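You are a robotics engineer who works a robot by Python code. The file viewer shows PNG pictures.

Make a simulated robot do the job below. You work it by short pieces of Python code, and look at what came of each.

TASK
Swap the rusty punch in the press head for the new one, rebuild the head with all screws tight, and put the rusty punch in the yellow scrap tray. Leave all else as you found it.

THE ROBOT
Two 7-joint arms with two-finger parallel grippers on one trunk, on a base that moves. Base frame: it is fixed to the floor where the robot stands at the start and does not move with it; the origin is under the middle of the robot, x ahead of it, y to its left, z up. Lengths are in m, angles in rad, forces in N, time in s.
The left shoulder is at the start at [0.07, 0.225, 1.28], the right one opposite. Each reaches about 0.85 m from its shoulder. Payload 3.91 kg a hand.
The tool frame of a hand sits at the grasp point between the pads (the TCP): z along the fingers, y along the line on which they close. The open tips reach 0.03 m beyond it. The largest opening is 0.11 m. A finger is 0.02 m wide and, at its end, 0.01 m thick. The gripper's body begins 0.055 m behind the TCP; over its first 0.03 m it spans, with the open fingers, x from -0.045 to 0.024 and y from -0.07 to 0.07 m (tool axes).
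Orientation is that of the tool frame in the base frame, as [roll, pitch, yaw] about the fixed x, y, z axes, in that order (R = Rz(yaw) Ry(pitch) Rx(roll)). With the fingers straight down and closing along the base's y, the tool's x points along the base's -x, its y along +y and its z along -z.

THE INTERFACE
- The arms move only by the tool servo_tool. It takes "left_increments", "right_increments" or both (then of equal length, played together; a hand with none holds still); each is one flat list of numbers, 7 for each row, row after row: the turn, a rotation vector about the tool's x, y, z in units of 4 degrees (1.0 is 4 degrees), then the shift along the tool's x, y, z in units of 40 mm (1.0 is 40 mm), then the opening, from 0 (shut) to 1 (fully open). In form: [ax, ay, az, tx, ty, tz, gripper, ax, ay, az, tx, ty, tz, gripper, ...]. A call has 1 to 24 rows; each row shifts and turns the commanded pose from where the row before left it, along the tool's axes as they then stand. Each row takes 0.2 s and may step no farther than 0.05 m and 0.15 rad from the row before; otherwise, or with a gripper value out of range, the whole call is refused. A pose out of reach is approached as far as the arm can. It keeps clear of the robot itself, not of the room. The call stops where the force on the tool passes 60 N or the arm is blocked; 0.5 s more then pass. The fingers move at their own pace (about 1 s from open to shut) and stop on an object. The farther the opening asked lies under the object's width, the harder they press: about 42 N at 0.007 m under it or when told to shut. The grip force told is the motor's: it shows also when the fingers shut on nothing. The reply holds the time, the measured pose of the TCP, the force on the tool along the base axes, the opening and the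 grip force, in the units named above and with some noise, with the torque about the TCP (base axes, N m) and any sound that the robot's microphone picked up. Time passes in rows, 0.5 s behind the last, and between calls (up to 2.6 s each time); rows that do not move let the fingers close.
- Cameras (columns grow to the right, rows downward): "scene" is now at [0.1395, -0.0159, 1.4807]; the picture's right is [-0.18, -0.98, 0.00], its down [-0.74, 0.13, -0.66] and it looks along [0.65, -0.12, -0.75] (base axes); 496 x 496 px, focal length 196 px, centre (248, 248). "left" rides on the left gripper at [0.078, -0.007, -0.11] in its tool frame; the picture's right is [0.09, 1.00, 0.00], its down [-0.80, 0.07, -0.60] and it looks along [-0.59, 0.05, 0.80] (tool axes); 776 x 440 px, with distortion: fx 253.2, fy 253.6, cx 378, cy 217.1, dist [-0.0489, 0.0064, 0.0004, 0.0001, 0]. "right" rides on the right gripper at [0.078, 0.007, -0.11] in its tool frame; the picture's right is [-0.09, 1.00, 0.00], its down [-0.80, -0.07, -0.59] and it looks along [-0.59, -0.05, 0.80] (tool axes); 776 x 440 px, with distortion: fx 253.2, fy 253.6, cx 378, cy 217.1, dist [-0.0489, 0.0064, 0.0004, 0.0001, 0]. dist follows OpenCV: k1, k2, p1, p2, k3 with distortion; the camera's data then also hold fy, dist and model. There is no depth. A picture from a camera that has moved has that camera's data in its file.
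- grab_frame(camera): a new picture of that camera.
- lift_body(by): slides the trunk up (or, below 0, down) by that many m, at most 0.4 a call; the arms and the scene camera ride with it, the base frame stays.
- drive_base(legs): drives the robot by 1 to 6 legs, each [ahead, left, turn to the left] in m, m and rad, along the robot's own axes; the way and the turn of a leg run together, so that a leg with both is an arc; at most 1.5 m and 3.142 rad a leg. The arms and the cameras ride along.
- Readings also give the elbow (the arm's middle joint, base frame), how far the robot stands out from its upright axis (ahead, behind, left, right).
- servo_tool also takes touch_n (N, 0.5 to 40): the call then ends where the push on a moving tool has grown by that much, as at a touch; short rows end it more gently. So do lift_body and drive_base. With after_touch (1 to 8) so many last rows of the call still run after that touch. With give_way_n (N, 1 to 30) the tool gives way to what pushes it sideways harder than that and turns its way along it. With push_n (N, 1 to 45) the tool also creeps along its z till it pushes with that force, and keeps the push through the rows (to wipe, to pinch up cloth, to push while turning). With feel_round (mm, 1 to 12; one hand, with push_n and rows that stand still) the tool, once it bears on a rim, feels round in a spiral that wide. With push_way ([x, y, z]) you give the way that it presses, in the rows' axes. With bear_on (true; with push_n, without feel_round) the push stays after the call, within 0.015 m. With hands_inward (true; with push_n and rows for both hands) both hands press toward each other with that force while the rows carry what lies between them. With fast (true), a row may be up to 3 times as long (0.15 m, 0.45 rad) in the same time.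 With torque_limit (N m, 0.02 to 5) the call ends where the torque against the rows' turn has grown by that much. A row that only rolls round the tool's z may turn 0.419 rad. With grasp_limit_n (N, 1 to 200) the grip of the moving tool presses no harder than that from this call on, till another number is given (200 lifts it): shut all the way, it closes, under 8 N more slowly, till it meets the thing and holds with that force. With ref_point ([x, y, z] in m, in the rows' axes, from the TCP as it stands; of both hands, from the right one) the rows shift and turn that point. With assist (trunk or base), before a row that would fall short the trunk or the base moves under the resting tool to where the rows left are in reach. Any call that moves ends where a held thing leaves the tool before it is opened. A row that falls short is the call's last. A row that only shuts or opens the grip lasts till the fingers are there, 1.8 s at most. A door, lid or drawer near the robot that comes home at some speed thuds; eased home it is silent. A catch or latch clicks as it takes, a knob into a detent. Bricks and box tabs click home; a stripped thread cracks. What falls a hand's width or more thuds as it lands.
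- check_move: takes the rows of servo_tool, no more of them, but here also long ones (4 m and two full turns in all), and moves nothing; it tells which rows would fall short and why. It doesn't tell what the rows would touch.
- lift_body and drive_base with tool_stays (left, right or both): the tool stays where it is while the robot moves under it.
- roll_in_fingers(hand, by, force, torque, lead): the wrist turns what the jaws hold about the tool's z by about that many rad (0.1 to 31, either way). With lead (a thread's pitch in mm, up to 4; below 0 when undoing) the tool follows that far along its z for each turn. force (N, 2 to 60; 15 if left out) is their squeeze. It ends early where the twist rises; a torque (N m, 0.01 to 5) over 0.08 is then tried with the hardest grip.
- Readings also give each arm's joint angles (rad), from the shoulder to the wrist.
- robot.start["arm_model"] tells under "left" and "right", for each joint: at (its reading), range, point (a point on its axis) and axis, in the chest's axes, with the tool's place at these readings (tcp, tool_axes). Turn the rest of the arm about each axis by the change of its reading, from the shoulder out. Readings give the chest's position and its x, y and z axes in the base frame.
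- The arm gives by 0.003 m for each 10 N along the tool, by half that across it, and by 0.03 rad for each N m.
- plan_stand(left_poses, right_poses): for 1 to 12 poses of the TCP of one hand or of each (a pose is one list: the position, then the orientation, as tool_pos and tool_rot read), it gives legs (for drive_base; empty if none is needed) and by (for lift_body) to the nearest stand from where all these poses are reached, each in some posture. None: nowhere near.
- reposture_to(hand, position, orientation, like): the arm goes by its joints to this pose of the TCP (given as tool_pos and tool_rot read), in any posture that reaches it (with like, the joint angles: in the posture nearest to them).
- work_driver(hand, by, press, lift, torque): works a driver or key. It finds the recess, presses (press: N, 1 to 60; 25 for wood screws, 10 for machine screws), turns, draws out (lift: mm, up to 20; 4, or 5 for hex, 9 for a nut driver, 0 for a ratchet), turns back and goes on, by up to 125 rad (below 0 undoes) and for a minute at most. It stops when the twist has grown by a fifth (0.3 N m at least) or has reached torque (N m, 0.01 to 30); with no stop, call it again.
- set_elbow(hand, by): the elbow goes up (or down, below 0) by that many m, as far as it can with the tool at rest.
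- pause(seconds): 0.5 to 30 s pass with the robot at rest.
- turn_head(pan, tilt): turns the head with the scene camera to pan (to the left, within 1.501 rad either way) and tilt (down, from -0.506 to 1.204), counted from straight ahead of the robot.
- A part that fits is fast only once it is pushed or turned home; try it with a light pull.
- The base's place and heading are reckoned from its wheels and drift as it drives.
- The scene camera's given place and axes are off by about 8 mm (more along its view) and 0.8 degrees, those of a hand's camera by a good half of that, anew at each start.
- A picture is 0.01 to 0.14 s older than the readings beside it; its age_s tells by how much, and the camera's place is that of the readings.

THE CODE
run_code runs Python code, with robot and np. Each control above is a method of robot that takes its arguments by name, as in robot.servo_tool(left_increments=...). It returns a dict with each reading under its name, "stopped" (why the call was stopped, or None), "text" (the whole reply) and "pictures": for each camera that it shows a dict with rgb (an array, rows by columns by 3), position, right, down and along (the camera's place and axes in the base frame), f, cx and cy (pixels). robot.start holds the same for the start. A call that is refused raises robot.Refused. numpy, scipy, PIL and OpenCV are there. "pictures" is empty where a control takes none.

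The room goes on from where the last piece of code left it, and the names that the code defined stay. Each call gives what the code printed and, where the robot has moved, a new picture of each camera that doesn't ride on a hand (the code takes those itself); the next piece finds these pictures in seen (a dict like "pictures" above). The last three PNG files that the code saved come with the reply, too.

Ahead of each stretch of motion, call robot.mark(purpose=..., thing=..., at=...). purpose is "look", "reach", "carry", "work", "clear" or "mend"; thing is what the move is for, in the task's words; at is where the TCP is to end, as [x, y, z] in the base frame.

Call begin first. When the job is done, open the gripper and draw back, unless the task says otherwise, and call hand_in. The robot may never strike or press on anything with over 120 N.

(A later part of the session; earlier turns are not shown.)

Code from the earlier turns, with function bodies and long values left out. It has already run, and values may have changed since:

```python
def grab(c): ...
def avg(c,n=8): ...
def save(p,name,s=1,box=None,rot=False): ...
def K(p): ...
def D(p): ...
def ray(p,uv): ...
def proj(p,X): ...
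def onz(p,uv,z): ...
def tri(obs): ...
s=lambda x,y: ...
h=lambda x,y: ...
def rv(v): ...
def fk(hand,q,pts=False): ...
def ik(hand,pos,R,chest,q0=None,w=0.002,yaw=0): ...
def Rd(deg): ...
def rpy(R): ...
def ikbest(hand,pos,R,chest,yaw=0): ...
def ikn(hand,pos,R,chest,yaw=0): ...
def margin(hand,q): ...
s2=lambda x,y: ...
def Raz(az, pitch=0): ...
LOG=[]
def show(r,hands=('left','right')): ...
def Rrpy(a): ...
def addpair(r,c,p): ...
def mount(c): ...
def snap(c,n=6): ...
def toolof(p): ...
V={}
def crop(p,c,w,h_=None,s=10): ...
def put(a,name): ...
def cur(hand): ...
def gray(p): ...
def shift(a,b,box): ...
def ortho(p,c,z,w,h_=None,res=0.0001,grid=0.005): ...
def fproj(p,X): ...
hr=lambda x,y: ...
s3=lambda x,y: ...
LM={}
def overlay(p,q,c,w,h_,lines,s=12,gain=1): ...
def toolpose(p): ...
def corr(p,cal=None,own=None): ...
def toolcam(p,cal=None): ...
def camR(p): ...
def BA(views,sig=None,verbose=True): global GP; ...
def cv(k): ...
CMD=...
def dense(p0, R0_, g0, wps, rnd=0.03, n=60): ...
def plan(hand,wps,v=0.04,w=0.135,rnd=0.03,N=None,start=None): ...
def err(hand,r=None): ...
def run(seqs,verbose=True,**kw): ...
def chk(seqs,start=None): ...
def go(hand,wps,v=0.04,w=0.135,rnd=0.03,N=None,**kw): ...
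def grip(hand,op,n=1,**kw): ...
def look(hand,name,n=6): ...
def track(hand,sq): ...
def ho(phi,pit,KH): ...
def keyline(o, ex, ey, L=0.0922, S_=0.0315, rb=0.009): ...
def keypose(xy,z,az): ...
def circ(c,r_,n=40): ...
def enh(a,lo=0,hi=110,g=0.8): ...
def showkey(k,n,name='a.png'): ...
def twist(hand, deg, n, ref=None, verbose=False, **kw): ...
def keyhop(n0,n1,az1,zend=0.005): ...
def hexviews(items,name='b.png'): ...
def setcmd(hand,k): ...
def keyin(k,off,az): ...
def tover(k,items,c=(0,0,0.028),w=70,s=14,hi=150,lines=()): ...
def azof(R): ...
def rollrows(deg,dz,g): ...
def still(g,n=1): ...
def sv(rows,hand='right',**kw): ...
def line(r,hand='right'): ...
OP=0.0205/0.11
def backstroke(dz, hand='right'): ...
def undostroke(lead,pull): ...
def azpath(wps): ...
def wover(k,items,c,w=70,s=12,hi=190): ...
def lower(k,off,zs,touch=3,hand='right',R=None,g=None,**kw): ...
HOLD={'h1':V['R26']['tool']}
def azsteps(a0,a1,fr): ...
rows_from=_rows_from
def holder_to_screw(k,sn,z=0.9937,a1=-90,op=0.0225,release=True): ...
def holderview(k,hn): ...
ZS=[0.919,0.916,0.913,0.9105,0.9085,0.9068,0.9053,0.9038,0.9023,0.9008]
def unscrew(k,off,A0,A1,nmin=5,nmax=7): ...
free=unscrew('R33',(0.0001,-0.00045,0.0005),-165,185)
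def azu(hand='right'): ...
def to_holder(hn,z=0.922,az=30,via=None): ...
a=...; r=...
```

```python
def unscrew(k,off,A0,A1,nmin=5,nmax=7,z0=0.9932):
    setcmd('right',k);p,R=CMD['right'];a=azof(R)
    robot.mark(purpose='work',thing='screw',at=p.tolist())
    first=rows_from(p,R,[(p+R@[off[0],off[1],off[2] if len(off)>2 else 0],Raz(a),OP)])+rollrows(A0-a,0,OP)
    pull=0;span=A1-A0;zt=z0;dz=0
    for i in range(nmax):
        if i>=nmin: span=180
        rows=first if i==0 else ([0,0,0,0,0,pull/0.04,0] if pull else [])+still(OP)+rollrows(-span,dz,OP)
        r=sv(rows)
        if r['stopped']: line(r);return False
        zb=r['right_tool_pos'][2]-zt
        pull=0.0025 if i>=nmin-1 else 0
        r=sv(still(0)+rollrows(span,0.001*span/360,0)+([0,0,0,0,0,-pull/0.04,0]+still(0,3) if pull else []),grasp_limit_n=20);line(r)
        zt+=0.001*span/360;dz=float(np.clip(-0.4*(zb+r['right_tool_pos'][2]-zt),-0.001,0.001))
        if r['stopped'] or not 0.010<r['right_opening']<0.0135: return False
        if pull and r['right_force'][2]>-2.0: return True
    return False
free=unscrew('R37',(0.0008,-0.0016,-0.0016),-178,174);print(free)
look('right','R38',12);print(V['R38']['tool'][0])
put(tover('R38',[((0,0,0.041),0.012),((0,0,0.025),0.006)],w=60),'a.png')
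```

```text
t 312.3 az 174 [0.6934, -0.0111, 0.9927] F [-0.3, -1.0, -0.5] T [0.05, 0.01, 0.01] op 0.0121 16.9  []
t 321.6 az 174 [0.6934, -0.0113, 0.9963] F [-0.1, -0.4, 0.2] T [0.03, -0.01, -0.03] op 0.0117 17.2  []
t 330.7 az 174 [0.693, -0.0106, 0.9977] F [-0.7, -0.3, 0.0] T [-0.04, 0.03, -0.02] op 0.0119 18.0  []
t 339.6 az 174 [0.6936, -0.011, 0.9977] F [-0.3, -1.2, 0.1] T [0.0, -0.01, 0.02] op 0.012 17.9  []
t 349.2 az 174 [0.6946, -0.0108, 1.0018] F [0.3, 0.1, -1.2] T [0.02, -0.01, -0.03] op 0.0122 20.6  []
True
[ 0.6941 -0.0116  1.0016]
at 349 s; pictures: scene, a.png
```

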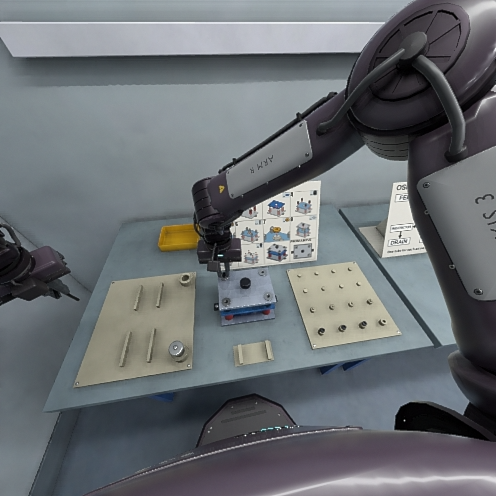

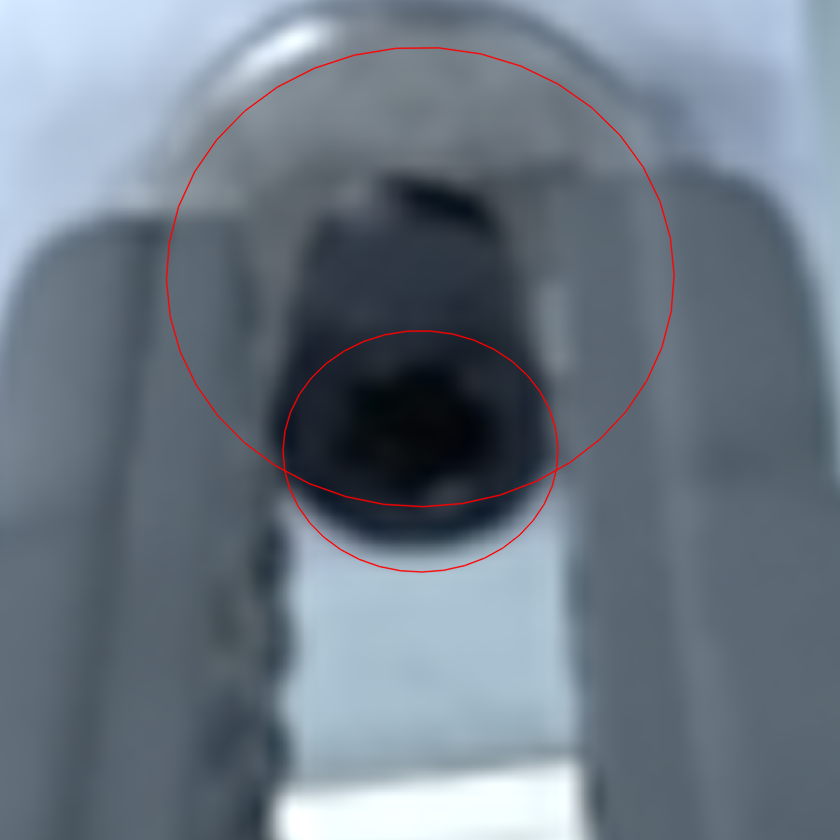

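```python
r=to_holder('h4',via=(0.70,-0.12,1.048),az=20);holderview('R39','h4')
```

```text
t 350.2 az 174 [0.6931, -0.012, 1.0147] F [0.7, 1.1, 0.3] T [0.0, -0.02, -0.01] op 0.0122 19.8  []
21 rows: every row is in reach
t 355.0 stopped: None | right joints allow a turn about the tool's z of: [4.712, -1.222]
  right p [0.5048, -0.4727, 0.9206] rpy [-3.138, -0.002, 0.353] F [-0.6, 0.9, 0.1] T [0.01, 0.01, 0.0] op 0.0122 g 20.0 q [ 1.75  1.75 -2.07  1.96 -1.28 -0.15 -1.73]
   err mm/mrad [ 2.7 -0.5 -1.4] [ 4.1 -0.6  3.9]
[ 0.5046 -0.4731  0.9195] [-0.0021 -0.0015  0.0483]
at 355 s; pictures: scene, a.png
```

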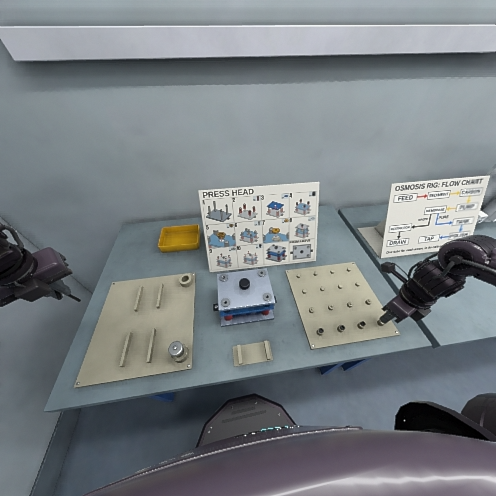

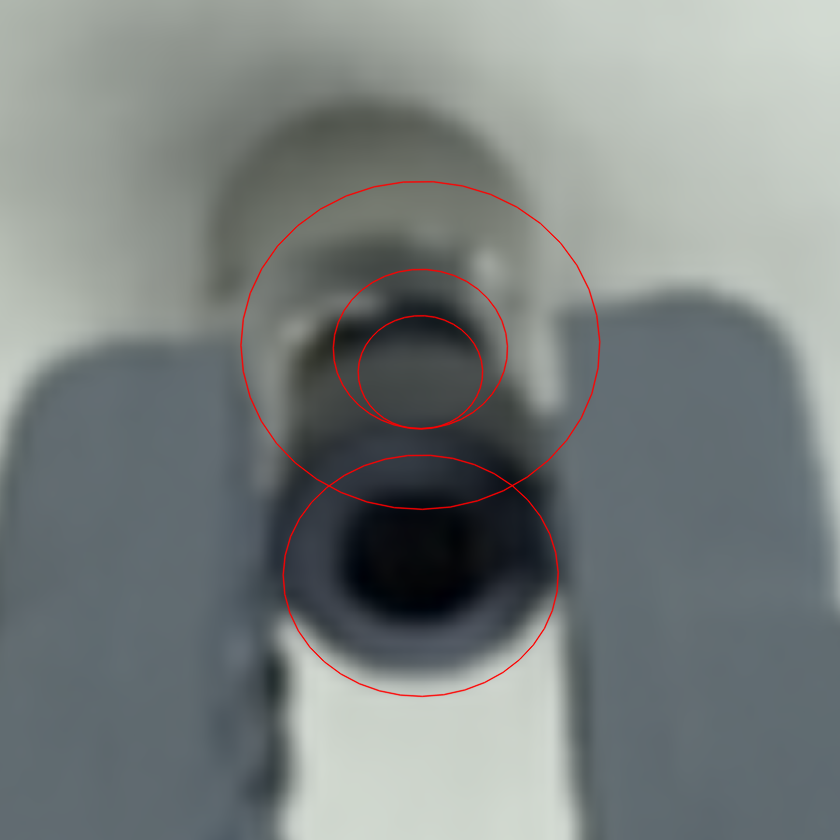

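```python
r=lower('R39',(-0.0025,-0.0023),[0.9195]+ZS[1:])
look('right','R40',8);HOLD['h4']=V['R40']['tool'];print(HOLD['h4'][0])
a=tover('R40',[((0,0,0.025),0.006),((0,0,0.0335),0.00875)],c=(0,0,0.032),s=14,w=60);put(a,'a.png')
PC=np.mean([LM[k] for k in ('sFL','sFR','sNL','sNR')],0)[:2];print(PC)
kn=[([*PC,0.990],0.016),([*PC,0.976],0.016)]
put(np.hstack([wover(k,kn,[*PC,0.98],w=100,s=6) for k in ('R20','R22','R37')]),'b.png')
```

```text
t 357.2 az 20 [0.5006, -0.4712, 0.9055] F [0.3, 0.6, 0.1] T [-0.02, -0.04, 0.03] op 0.0122 20.7 stopped in row 9 (right hand): the force on the tool changed by as much as was asked; the  []
[ 0.5011 -0.4722  0.9058]
[ 0.6482 -0.0697]
at 357 s; pictures: scene, a.png, b.png
```

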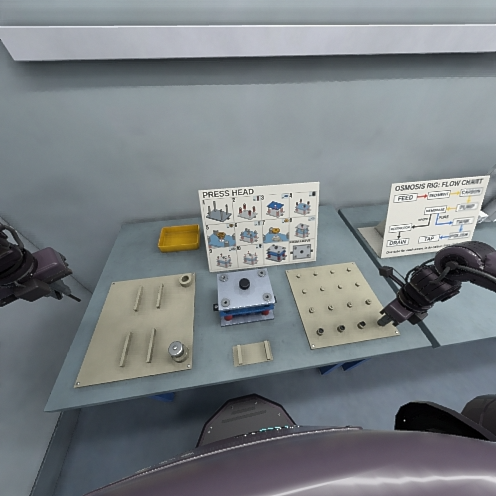

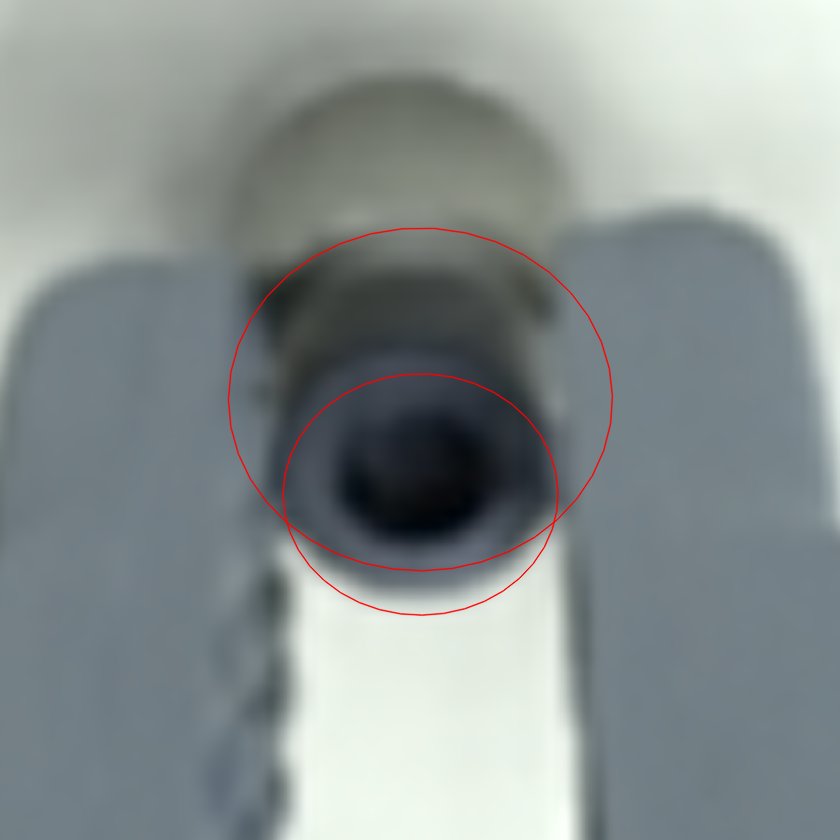

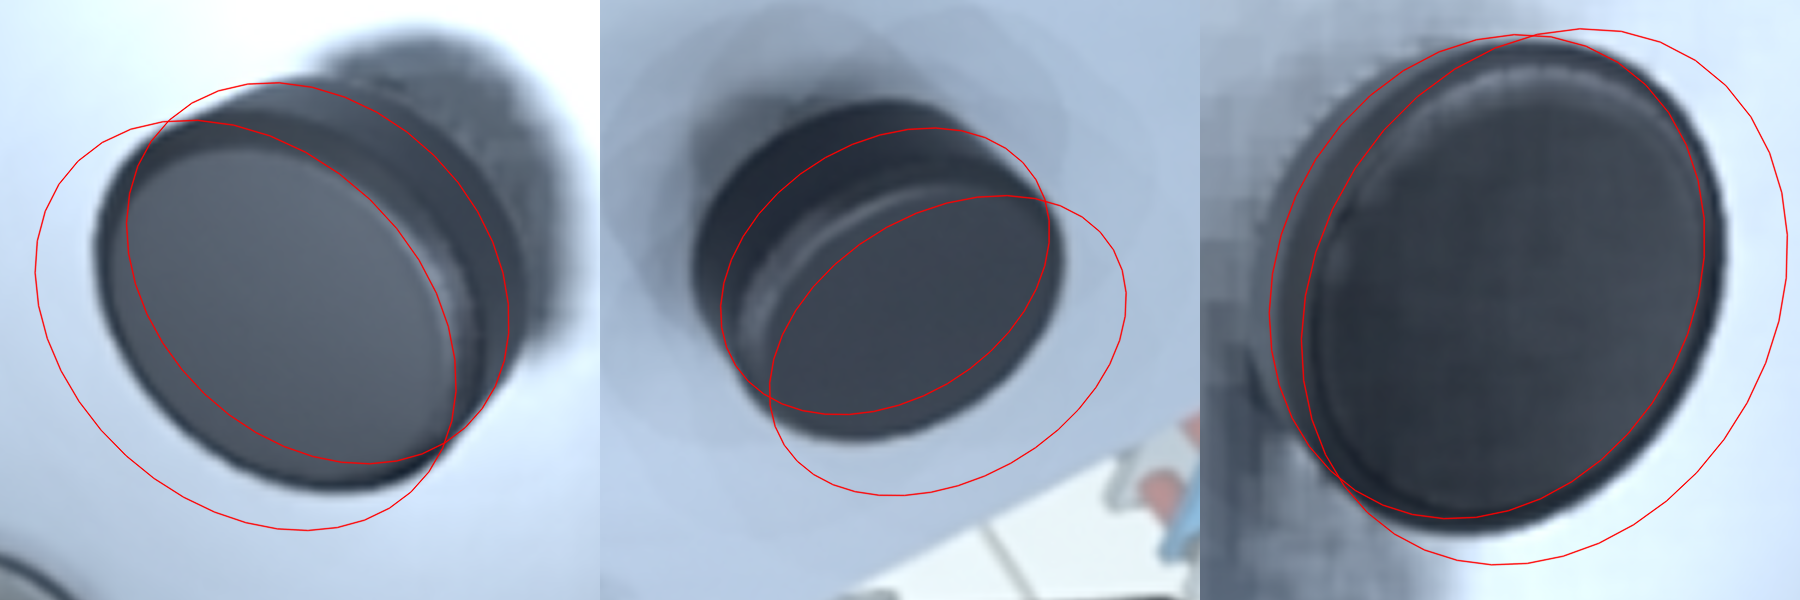

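```python
setcmd('right','R40');p,R=CMD['right']
robot.mark(purpose='clear',thing='screw in its holder',at=(p+[0,0,0.03]).tolist())
grip('right',0.0205,verbose=False)
KN=np.array([*PC,0.997])
robot.mark(purpose='reach',thing='top plate',at=KN.tolist())
r=go('right',[(p+[0,0,0.035],Raz(20)),((0.58,-0.27,1.02),Raz(10),0.04),(KN+[0,0,0.05],Raz(-2),0.05),(KN,)],rnd=[0.015,0.05,0.02])
look('right','R41',12);print(V['R41']['tool'][0])
put(tover('R41',[((0,0,0.0125),0.015),((0,0,0.0245),0.015)],c=(0,0,0.02),w=90,s=10),'a.png');save(V['R41'],'r.png',2,rot=True)
```

```text
15 rows: every row is in reach
t 363.4 stopped: None | right joints allow a turn about the tool's z of: [3.142, -3.142]
  right p [0.6492, -0.0682, 0.9967] rpy [3.134, -0.009, -0.04] F [0.6, 0.8, -0.8] T [-0.03, 0.0, -0.03] op 0.0503 g 0.2 q [ 1.87  0.36 -2.01  1.79 -1.19  0.19 -0.12]
   err mm/mrad [ 1.   1.5 -0.3] [-7.9 -8.7 -5.1]
[ 0.6494 -0.0684  0.9958]
at 363 s; pictures: scene, a.png, r.png
```

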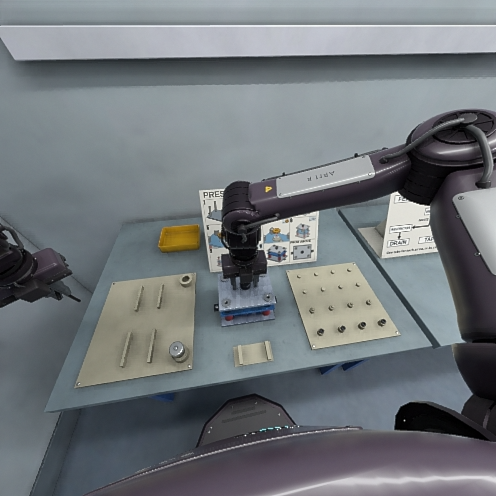

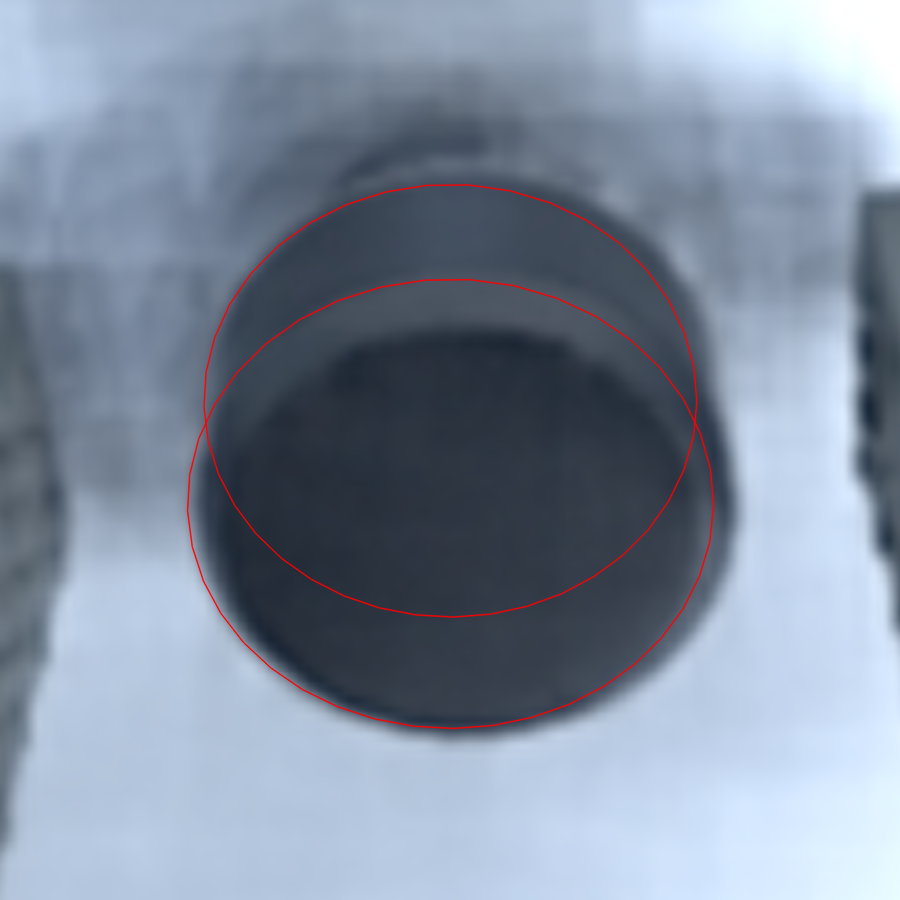

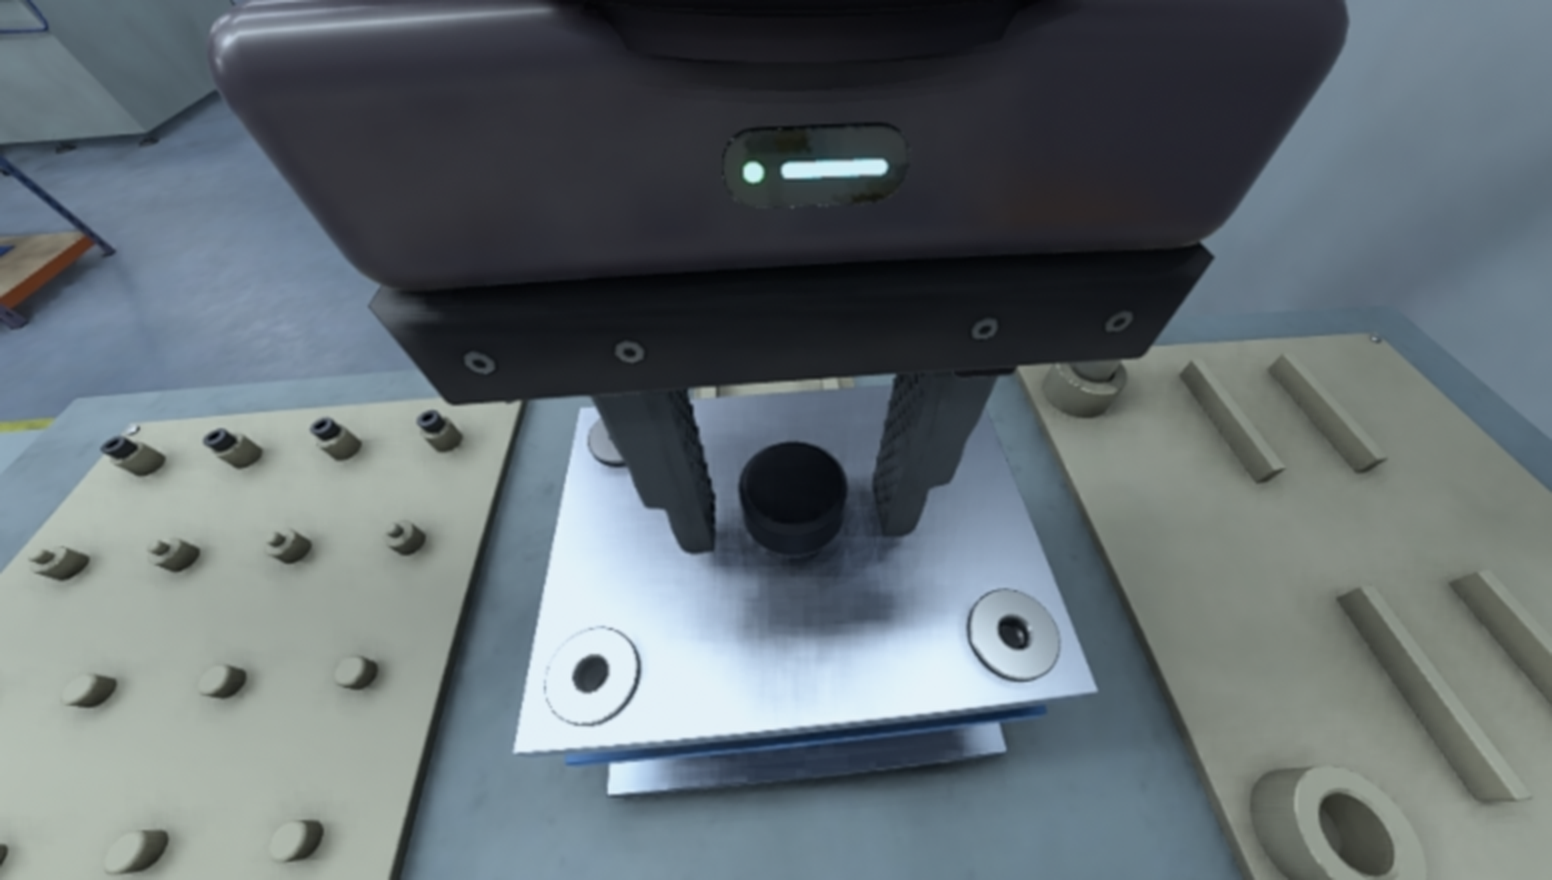

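```python
setcmd('right','R41');p,R=CMD['right']
kn=p+R@[-0.0003,0.001,0.018];pt=kn+[0,0,0.018]
r=run({'right':[(pt,Raz(-2),0.04/0.11),(pt,Raz(-2),0),(pt,Raz(-2),0),(pt,Raz(-2),0)]},grasp_limit_n=200)
look('right','R42',12);print(V['R42']['tool'][0],rpy(V['R42']['tool'][1]));save(V['R42'],'r.png',2,rot=True)
```

```text
t 364.7 stopped: None | right joints allow a turn about the tool's z of: [3.142, -3.142]
  right p [0.6493, -0.069, 0.9964] rpy [-3.139, 0.002, -0.031] F [0.3, 0.6, 2.1] T [-0.38, 0.15, -0.07] op 0.0314 g 41.5 q [ 1.87  0.36 -2.01  1.79 -1.19  0.2  -0.14]
   err mm/mrad [0.1 0.5 0.5] [2.7 1.9 3.9]
[ 0.649  -0.0693  0.9962] [-3.1392  0.0033 -0.0314]
at 365 s; pictures: scene, r.png
```

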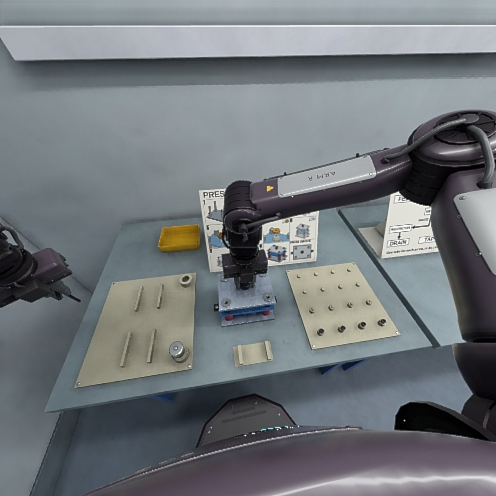

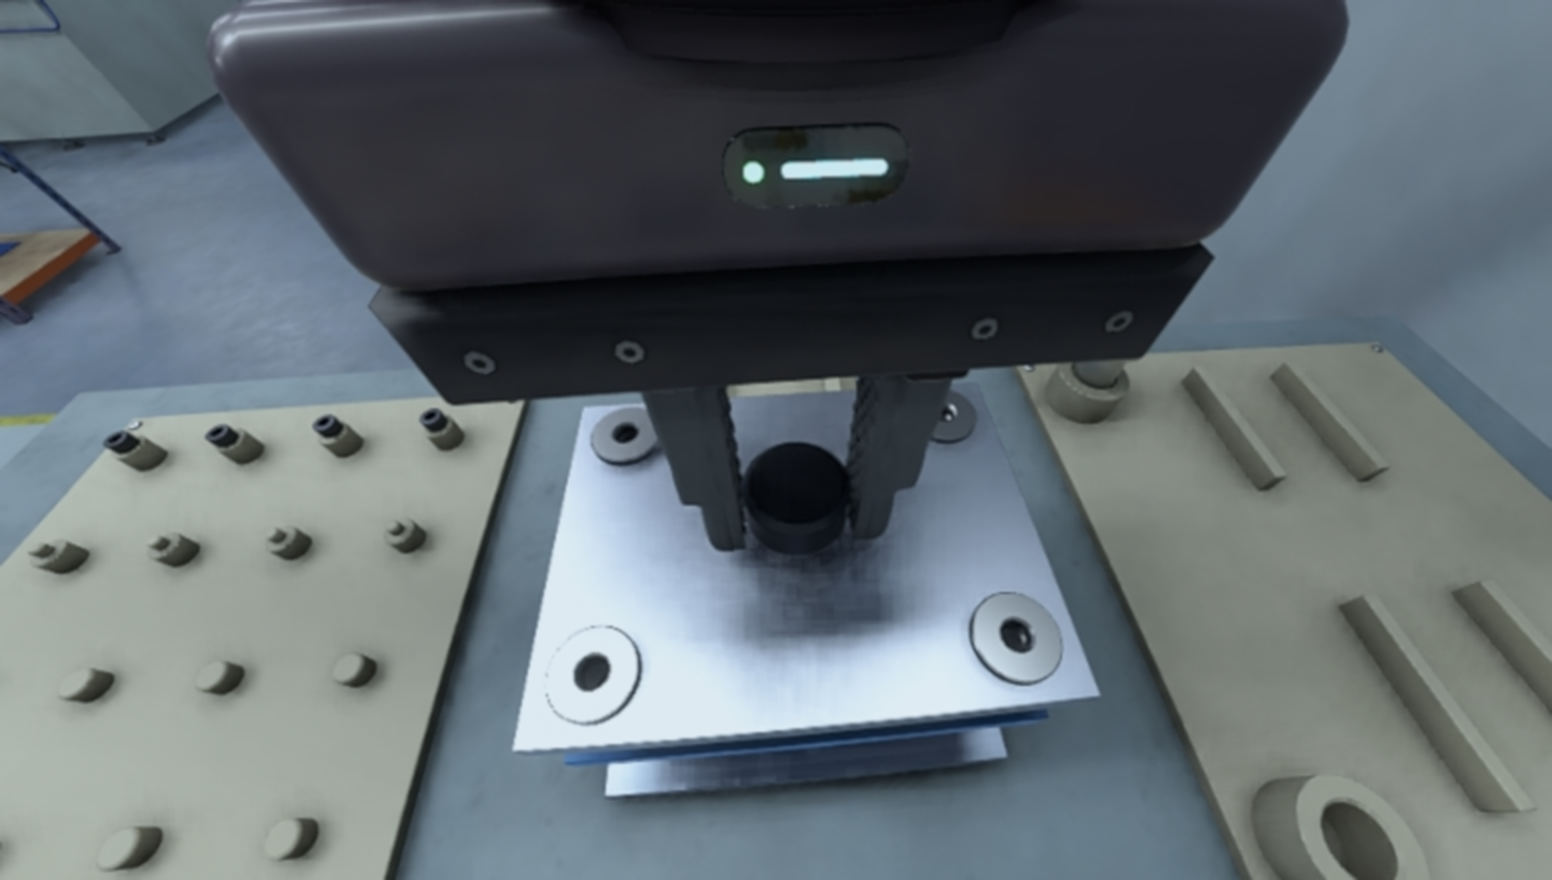

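```python
PLATE0=CMD['right']
robot.mark(purpose='carry',thing='top plate',at=[0.679,-0.381,0.915])
p,R=CMD['right']
seq=[(p+[0,0,z],R,0) for z in (0.0015,0.0035,0.006,0.009,0.012,0.016,0.02,0.023)]+[(p+[0,0,0.023],R,0)]*2
r=run({'right':seq},touch_n=20)
look('right','R43',12);print(V['R43']['tool'][0],rpy(V['R43']['tool'][1]));save(V['R43'],'r.png',2,rot=True)
look('left','L43',8);save(V['L43'],'l.png',6,(560,220,740,380),rot=True)
```

```text
t 366.9 stopped: None | right joints allow a turn about the tool's z of: [3.142, -3.142]
  right p [0.6484, -0.0695, 1.0187] rpy [-3.141, 0.004, -0.031] F [-0.4, 0.5, -7.2] T [0.01, -0.04, -0.01] op 0.0314 g 41.8 q [ 1.91  0.38 -1.97  1.81 -1.23  0.24 -0.13]
   err mm/mrad [-0.8 -0.  -0.2] [0.7 4.  3.9]
[ 0.6485 -0.0693  1.0189] [-3.1413  0.0039 -0.0314]
at 367 s; pictures: scene, r.png, l.png
```

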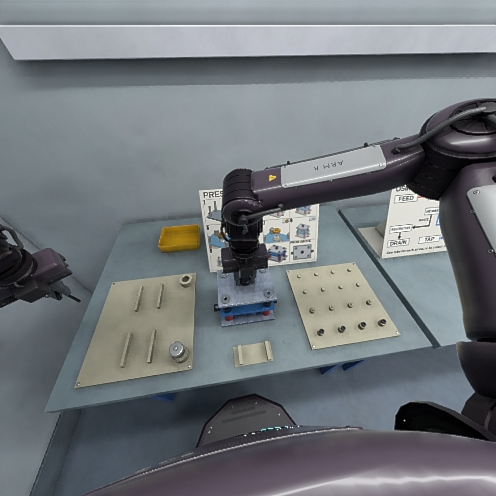

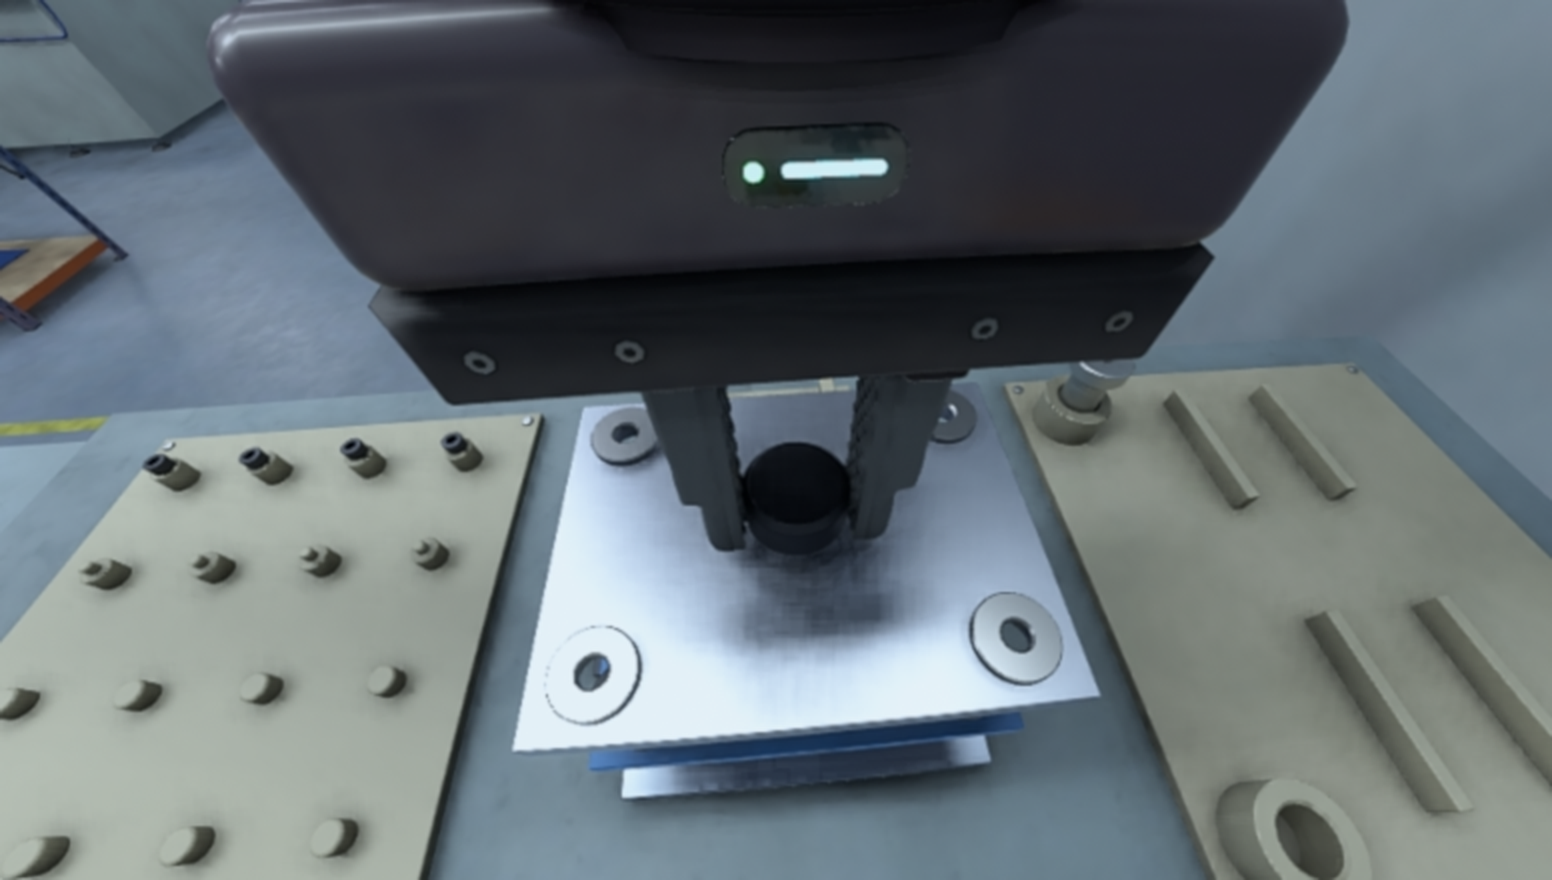

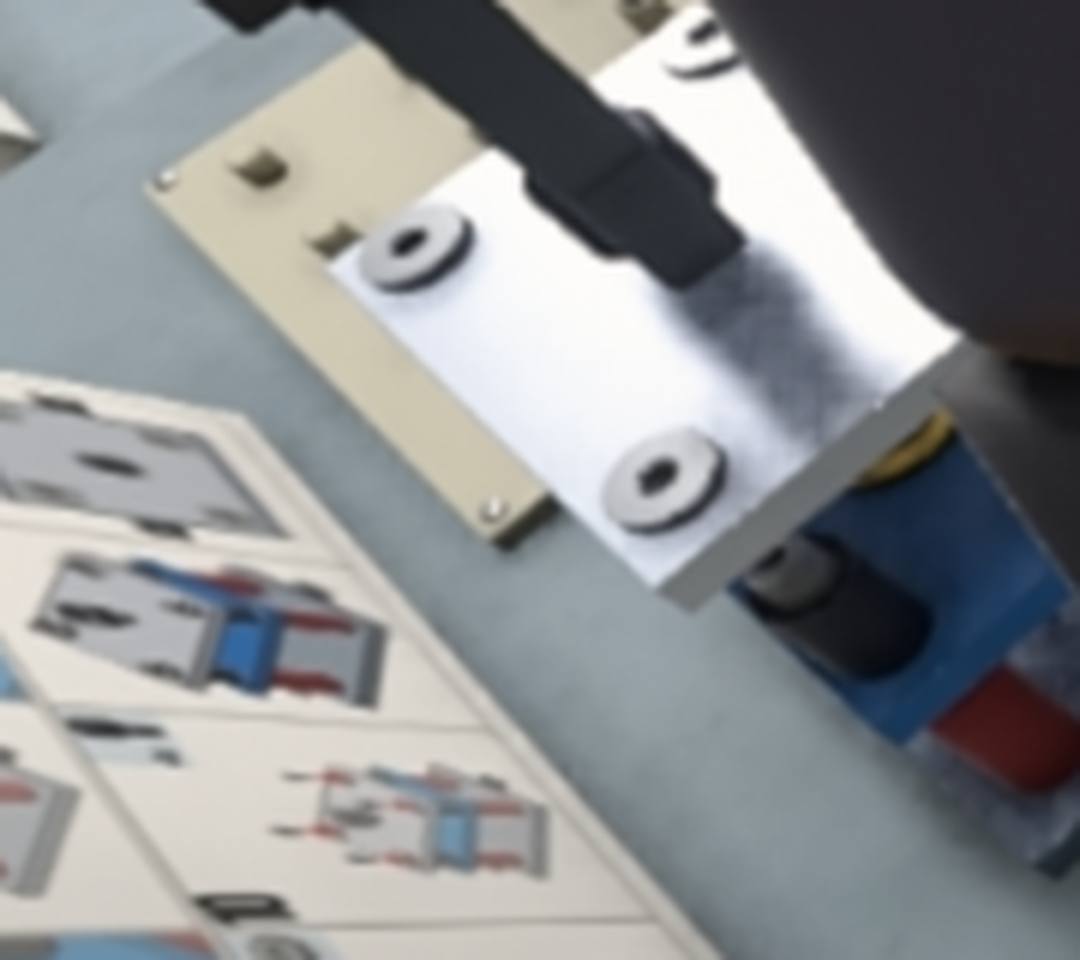

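```python
PG=np.array([0.6786,-0.3807,0.914]);p,R=CMD['right']
r=go('right',[(p+[0.005,-0.05,0.006],R),((0.675,-0.33,1.02),),(PG+[0,0,0.05],),(PG+[0,0,0.012],)],v=0.028,rnd=[0.02,0.06,0.02])
seq=[(PG+[0,0,z],R,0) for z in (0.009,0.0065,0.0045,0.003,0.0015,0,-0.0015,-0.003,-0.0045,-0.006)]
r=run({'right':seq},touch_n=6)
look('right','R44',12);print(V['R44']['tool'][0],rpy(V['R44']['tool'][1]));save(V['R44'],'r.png',2,rot=True)
V['S44']=snap('scene',10);save(V['S44'],'s.png',10,(205,255,295,335))
```

```text
16 rows: every row is in reach
t 370.6 stopped: None | right joints allow a turn about the tool's z of: [4.014, -2.094]
  right p [0.6786, -0.3827, 0.9255] rpy [-3.139, 0.004, -0.031] F [0.1, 0.1, -6.9] T [0.0, -0.01, 0.03] op 0.0314 g 42.0 q [ 1.81  1.03 -2.22  1.6  -1.12  0.11 -0.99]
   err mm/mrad [ 0.  -2.  -0.5] [2.7 3.9 3.9]
t 372.5 stopped: stopped in row 7 (right hand): the force on the tool changed by as much as was asked; the commanded pose now lies on the row's line, as far along as the tool got | right joints allow a turn about the tool's z of: [4.014, -2.094] / stopped in row 7 (right hand): the force on the tool changed by as much as was asked; the commanded pose now lies on the row's line, as far along as the tool got
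  right p [0.678, -0.3816, 0.9158] rpy [-3.139, 0.004, -0.031] F [0.0, 0.0, -5.6] T [-0.05, -0.06, 0.0] op 0.0314 g 41.6 q [ 1.78  1.03 -2.22  1.59 -1.1   0.1  -0.99]
   err mm/mrad [-0.6 -0.9  7.8] [2.7 3.9 3.9]
[ 0.6783 -0.3832  0.916 ] [-3.1401  0.0041 -0.0317]
at 373 s; pictures: scene, r.png, s.png
```

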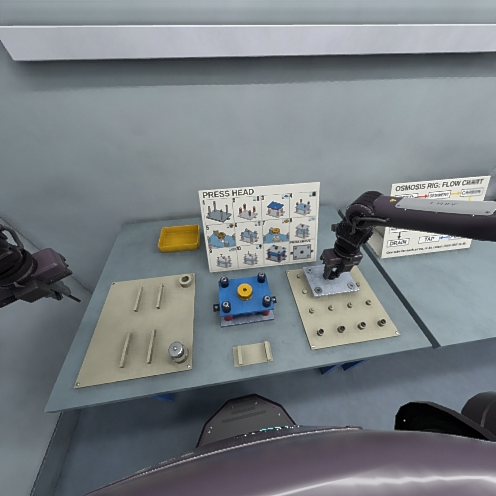

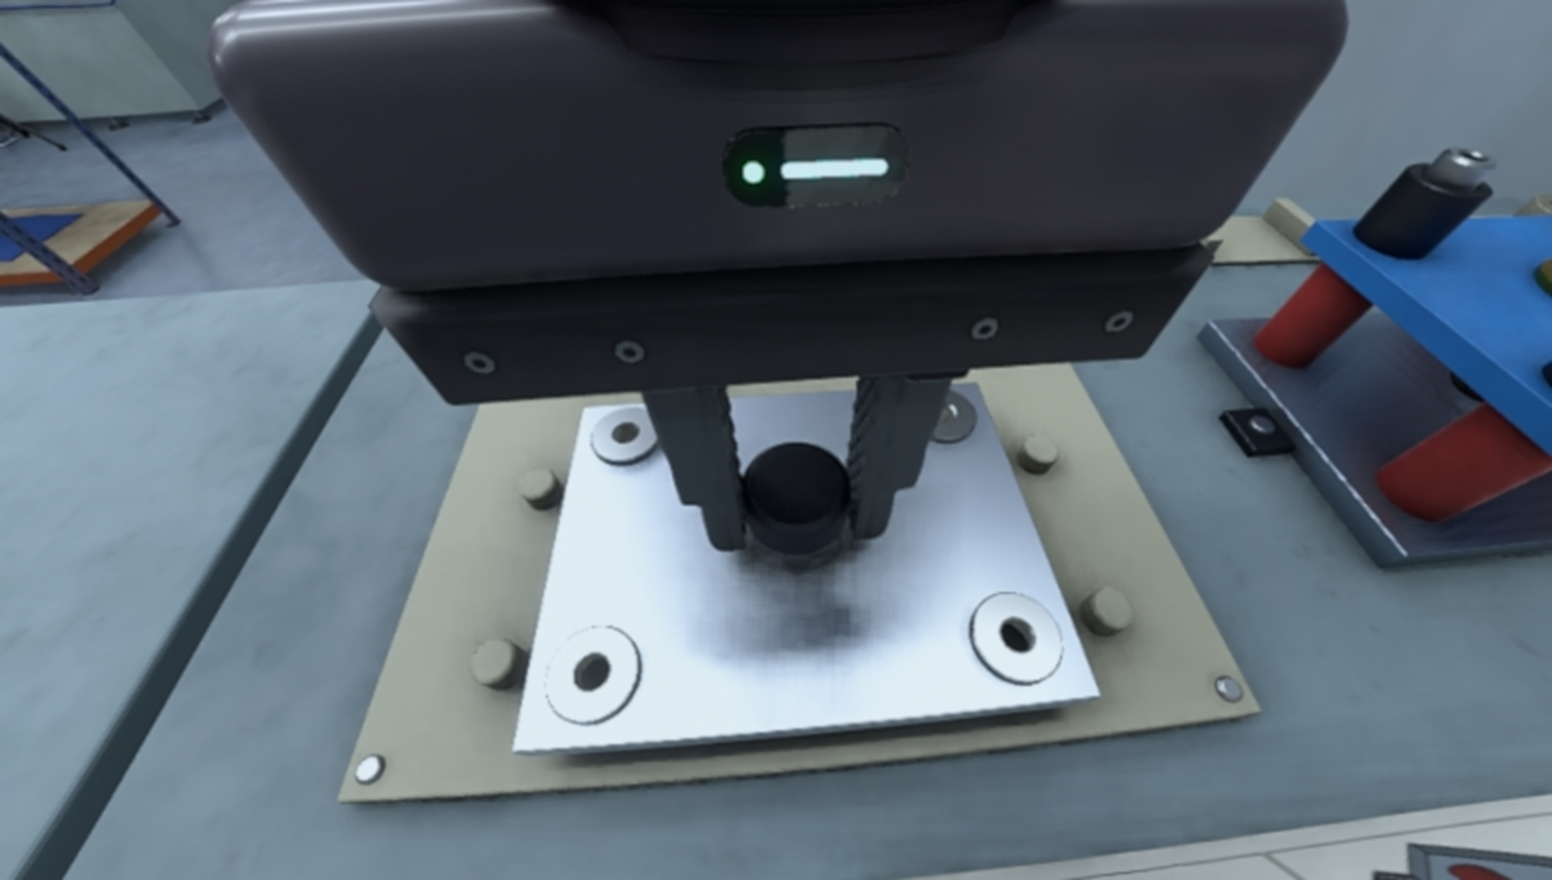

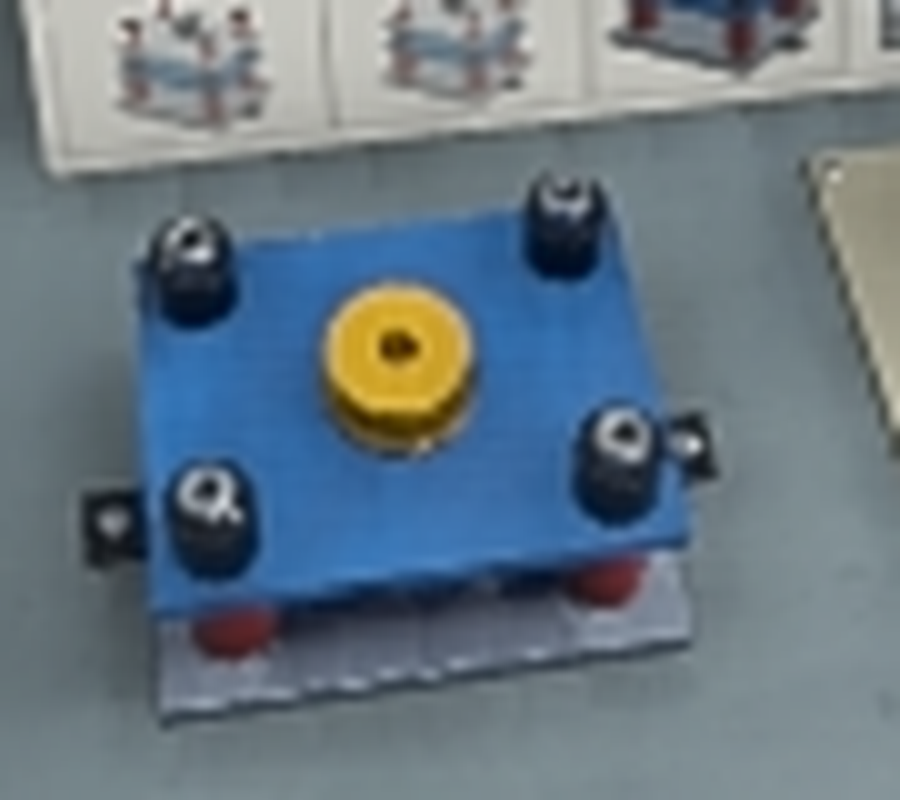

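```python
r=sv([0,0,0,0,0,0.0012/0.04,0]+still(0,2));line(r)
look('right','R45',8);PLATE1=V['R45']['tool']
robot.mark(purpose='clear',thing='top plate',at=(PLATE1[0]+[0,0,0.04]).tolist())
setcmd('right','R45');grip('right',0.046,verbose=False)
p,R=CMD['right']
robot.mark(purpose='reach',thing='brass disc',at=[*PC.tolist(),0.967])
r=go('right',[(p+[0,0,0.05],Raz(-2)),((0.665,-0.25,1.02),None,0.06),([*PC,1.025],),([*PC,0.995],)],rnd=[0.02,0.05,0.02])
look('right','R46',12);print(V['R46']['tool'][0]);save(V['R46'],'r.png',2,rot=True)
put(wover('R46',[([*PC,0.944],0.021),([*PC,0.936],0.021),([*PC,0.944],0.005)],[*PC,0.935],w=100,s=9,hi=240),'a.png')
```

```text
t 373.4 az -2 [0.6788, -0.3814, 0.9135] F [2.3, 0.4, 1.0] T [-0.26, 0.13, 0.06] op 0.0314 41.8  []
12 rows: every row is in reach
t 378.6 stopped: None | right joints allow a turn about the tool's z of: [3.142, -3.142]
  right p [0.648, -0.0675, 0.9956] rpy [-3.139, -0.002, -0.037] F [0.2, -0.3, -0.5] T [0.01, 0.01, 0.02] op 0.0605 g 0.0 q [ 1.88  0.36 -2.01  1.8  -1.18  0.2  -0.12]
   err mm/mrad [-0.2  2.2  0.6] [ 2.5 -2.1 -2.1]
[ 0.6479 -0.0683  0.995 ]
at 379 s; pictures: scene, r.png, a.png
```

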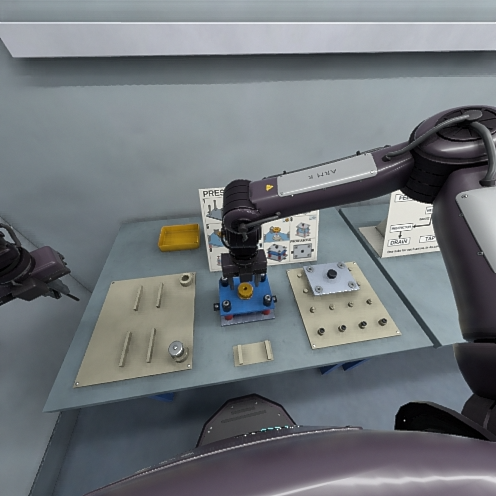

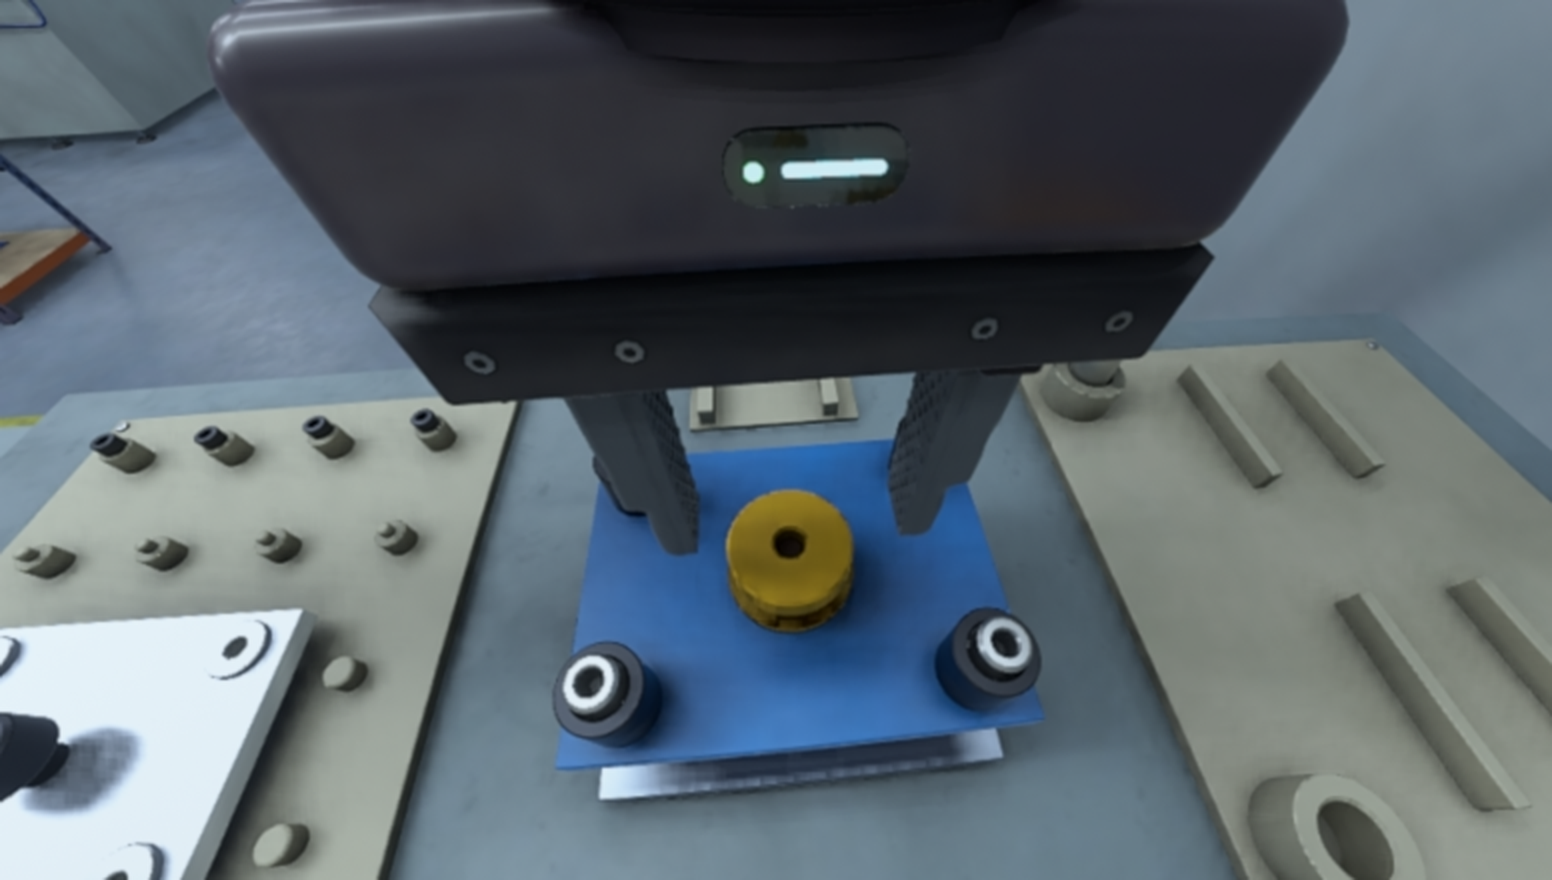

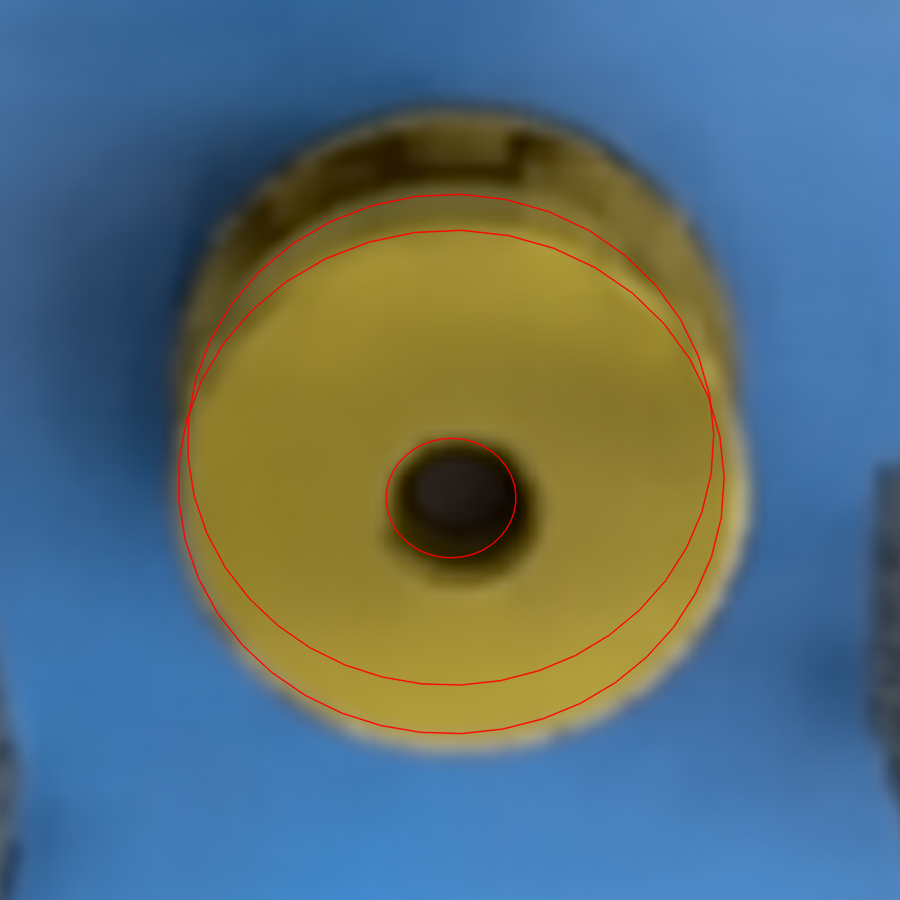

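```python
setcmd('right','R46');p,R=CMD['right']
dxy=PC+[-0.0002,-0.0007]
DG=np.array([*dxy,0.970])
r=go('right',[(DG,Raz(-2),0.056)],v=0.015)
look('right','R47',12);print(V['R47']['tool'][0])
a=tover('R47',[((0,0,0.0225),0.022),((0,0,0.031),0.022),((0,0,0.0225),0.0055)],c=(0,0,0.028),w=100,s=8,hi=240)
r=grip('right',0,grasp_limit_n=20)
look('right','R48',12);print(V['R48']['tool'][0])
put(np.hstack([a,tover('R48',[((0,0,0.0225),0.022),((0,0,0.031),0.022),((0,0,0.0225),0.0055)],c=(0,0,0.028),w=100,s=8,hi=240)]),'a.png')
```

```text
4 rows: every row is in reach
t 379.7 stopped: None | right joints allow a turn about the tool's z of: [3.142, -3.142]
  right p [0.6496, -0.0708, 0.9707] rpy [3.139, 0.001, -0.038] F [0.2, 0.0, -0.4] T [-0.01, -0.04, 0.01] op 0.0564 g 0.1 q [ 1.84  0.34 -2.05  1.78 -1.14  0.17 -0.13]
   err mm/mrad [ 1.6 -0.4  0.7] [-2.6  1.1 -3.1]
[ 0.6488 -0.07    0.9705]
t 381.8 stopped: None | right joints allow a turn about the tool's z of: [3.142, -3.142]
  right p [0.6496, -0.0711, 0.9703] rpy [3.138, 0.003, -0.029] F [-0.4, -0.9, -0.5] T [0.0, -0.03, -0.01] op 0.0428 g 19.7 q [ 1.84  0.34 -2.05  1.77 -1.14  0.17 -0.14]
   err mm/mrad [ 1.6 -0.7  0.3] [-3.5  3.1  5.9]
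[ 0.6491 -0.071   0.9705]
at 382 s; pictures: scene, a.png
```

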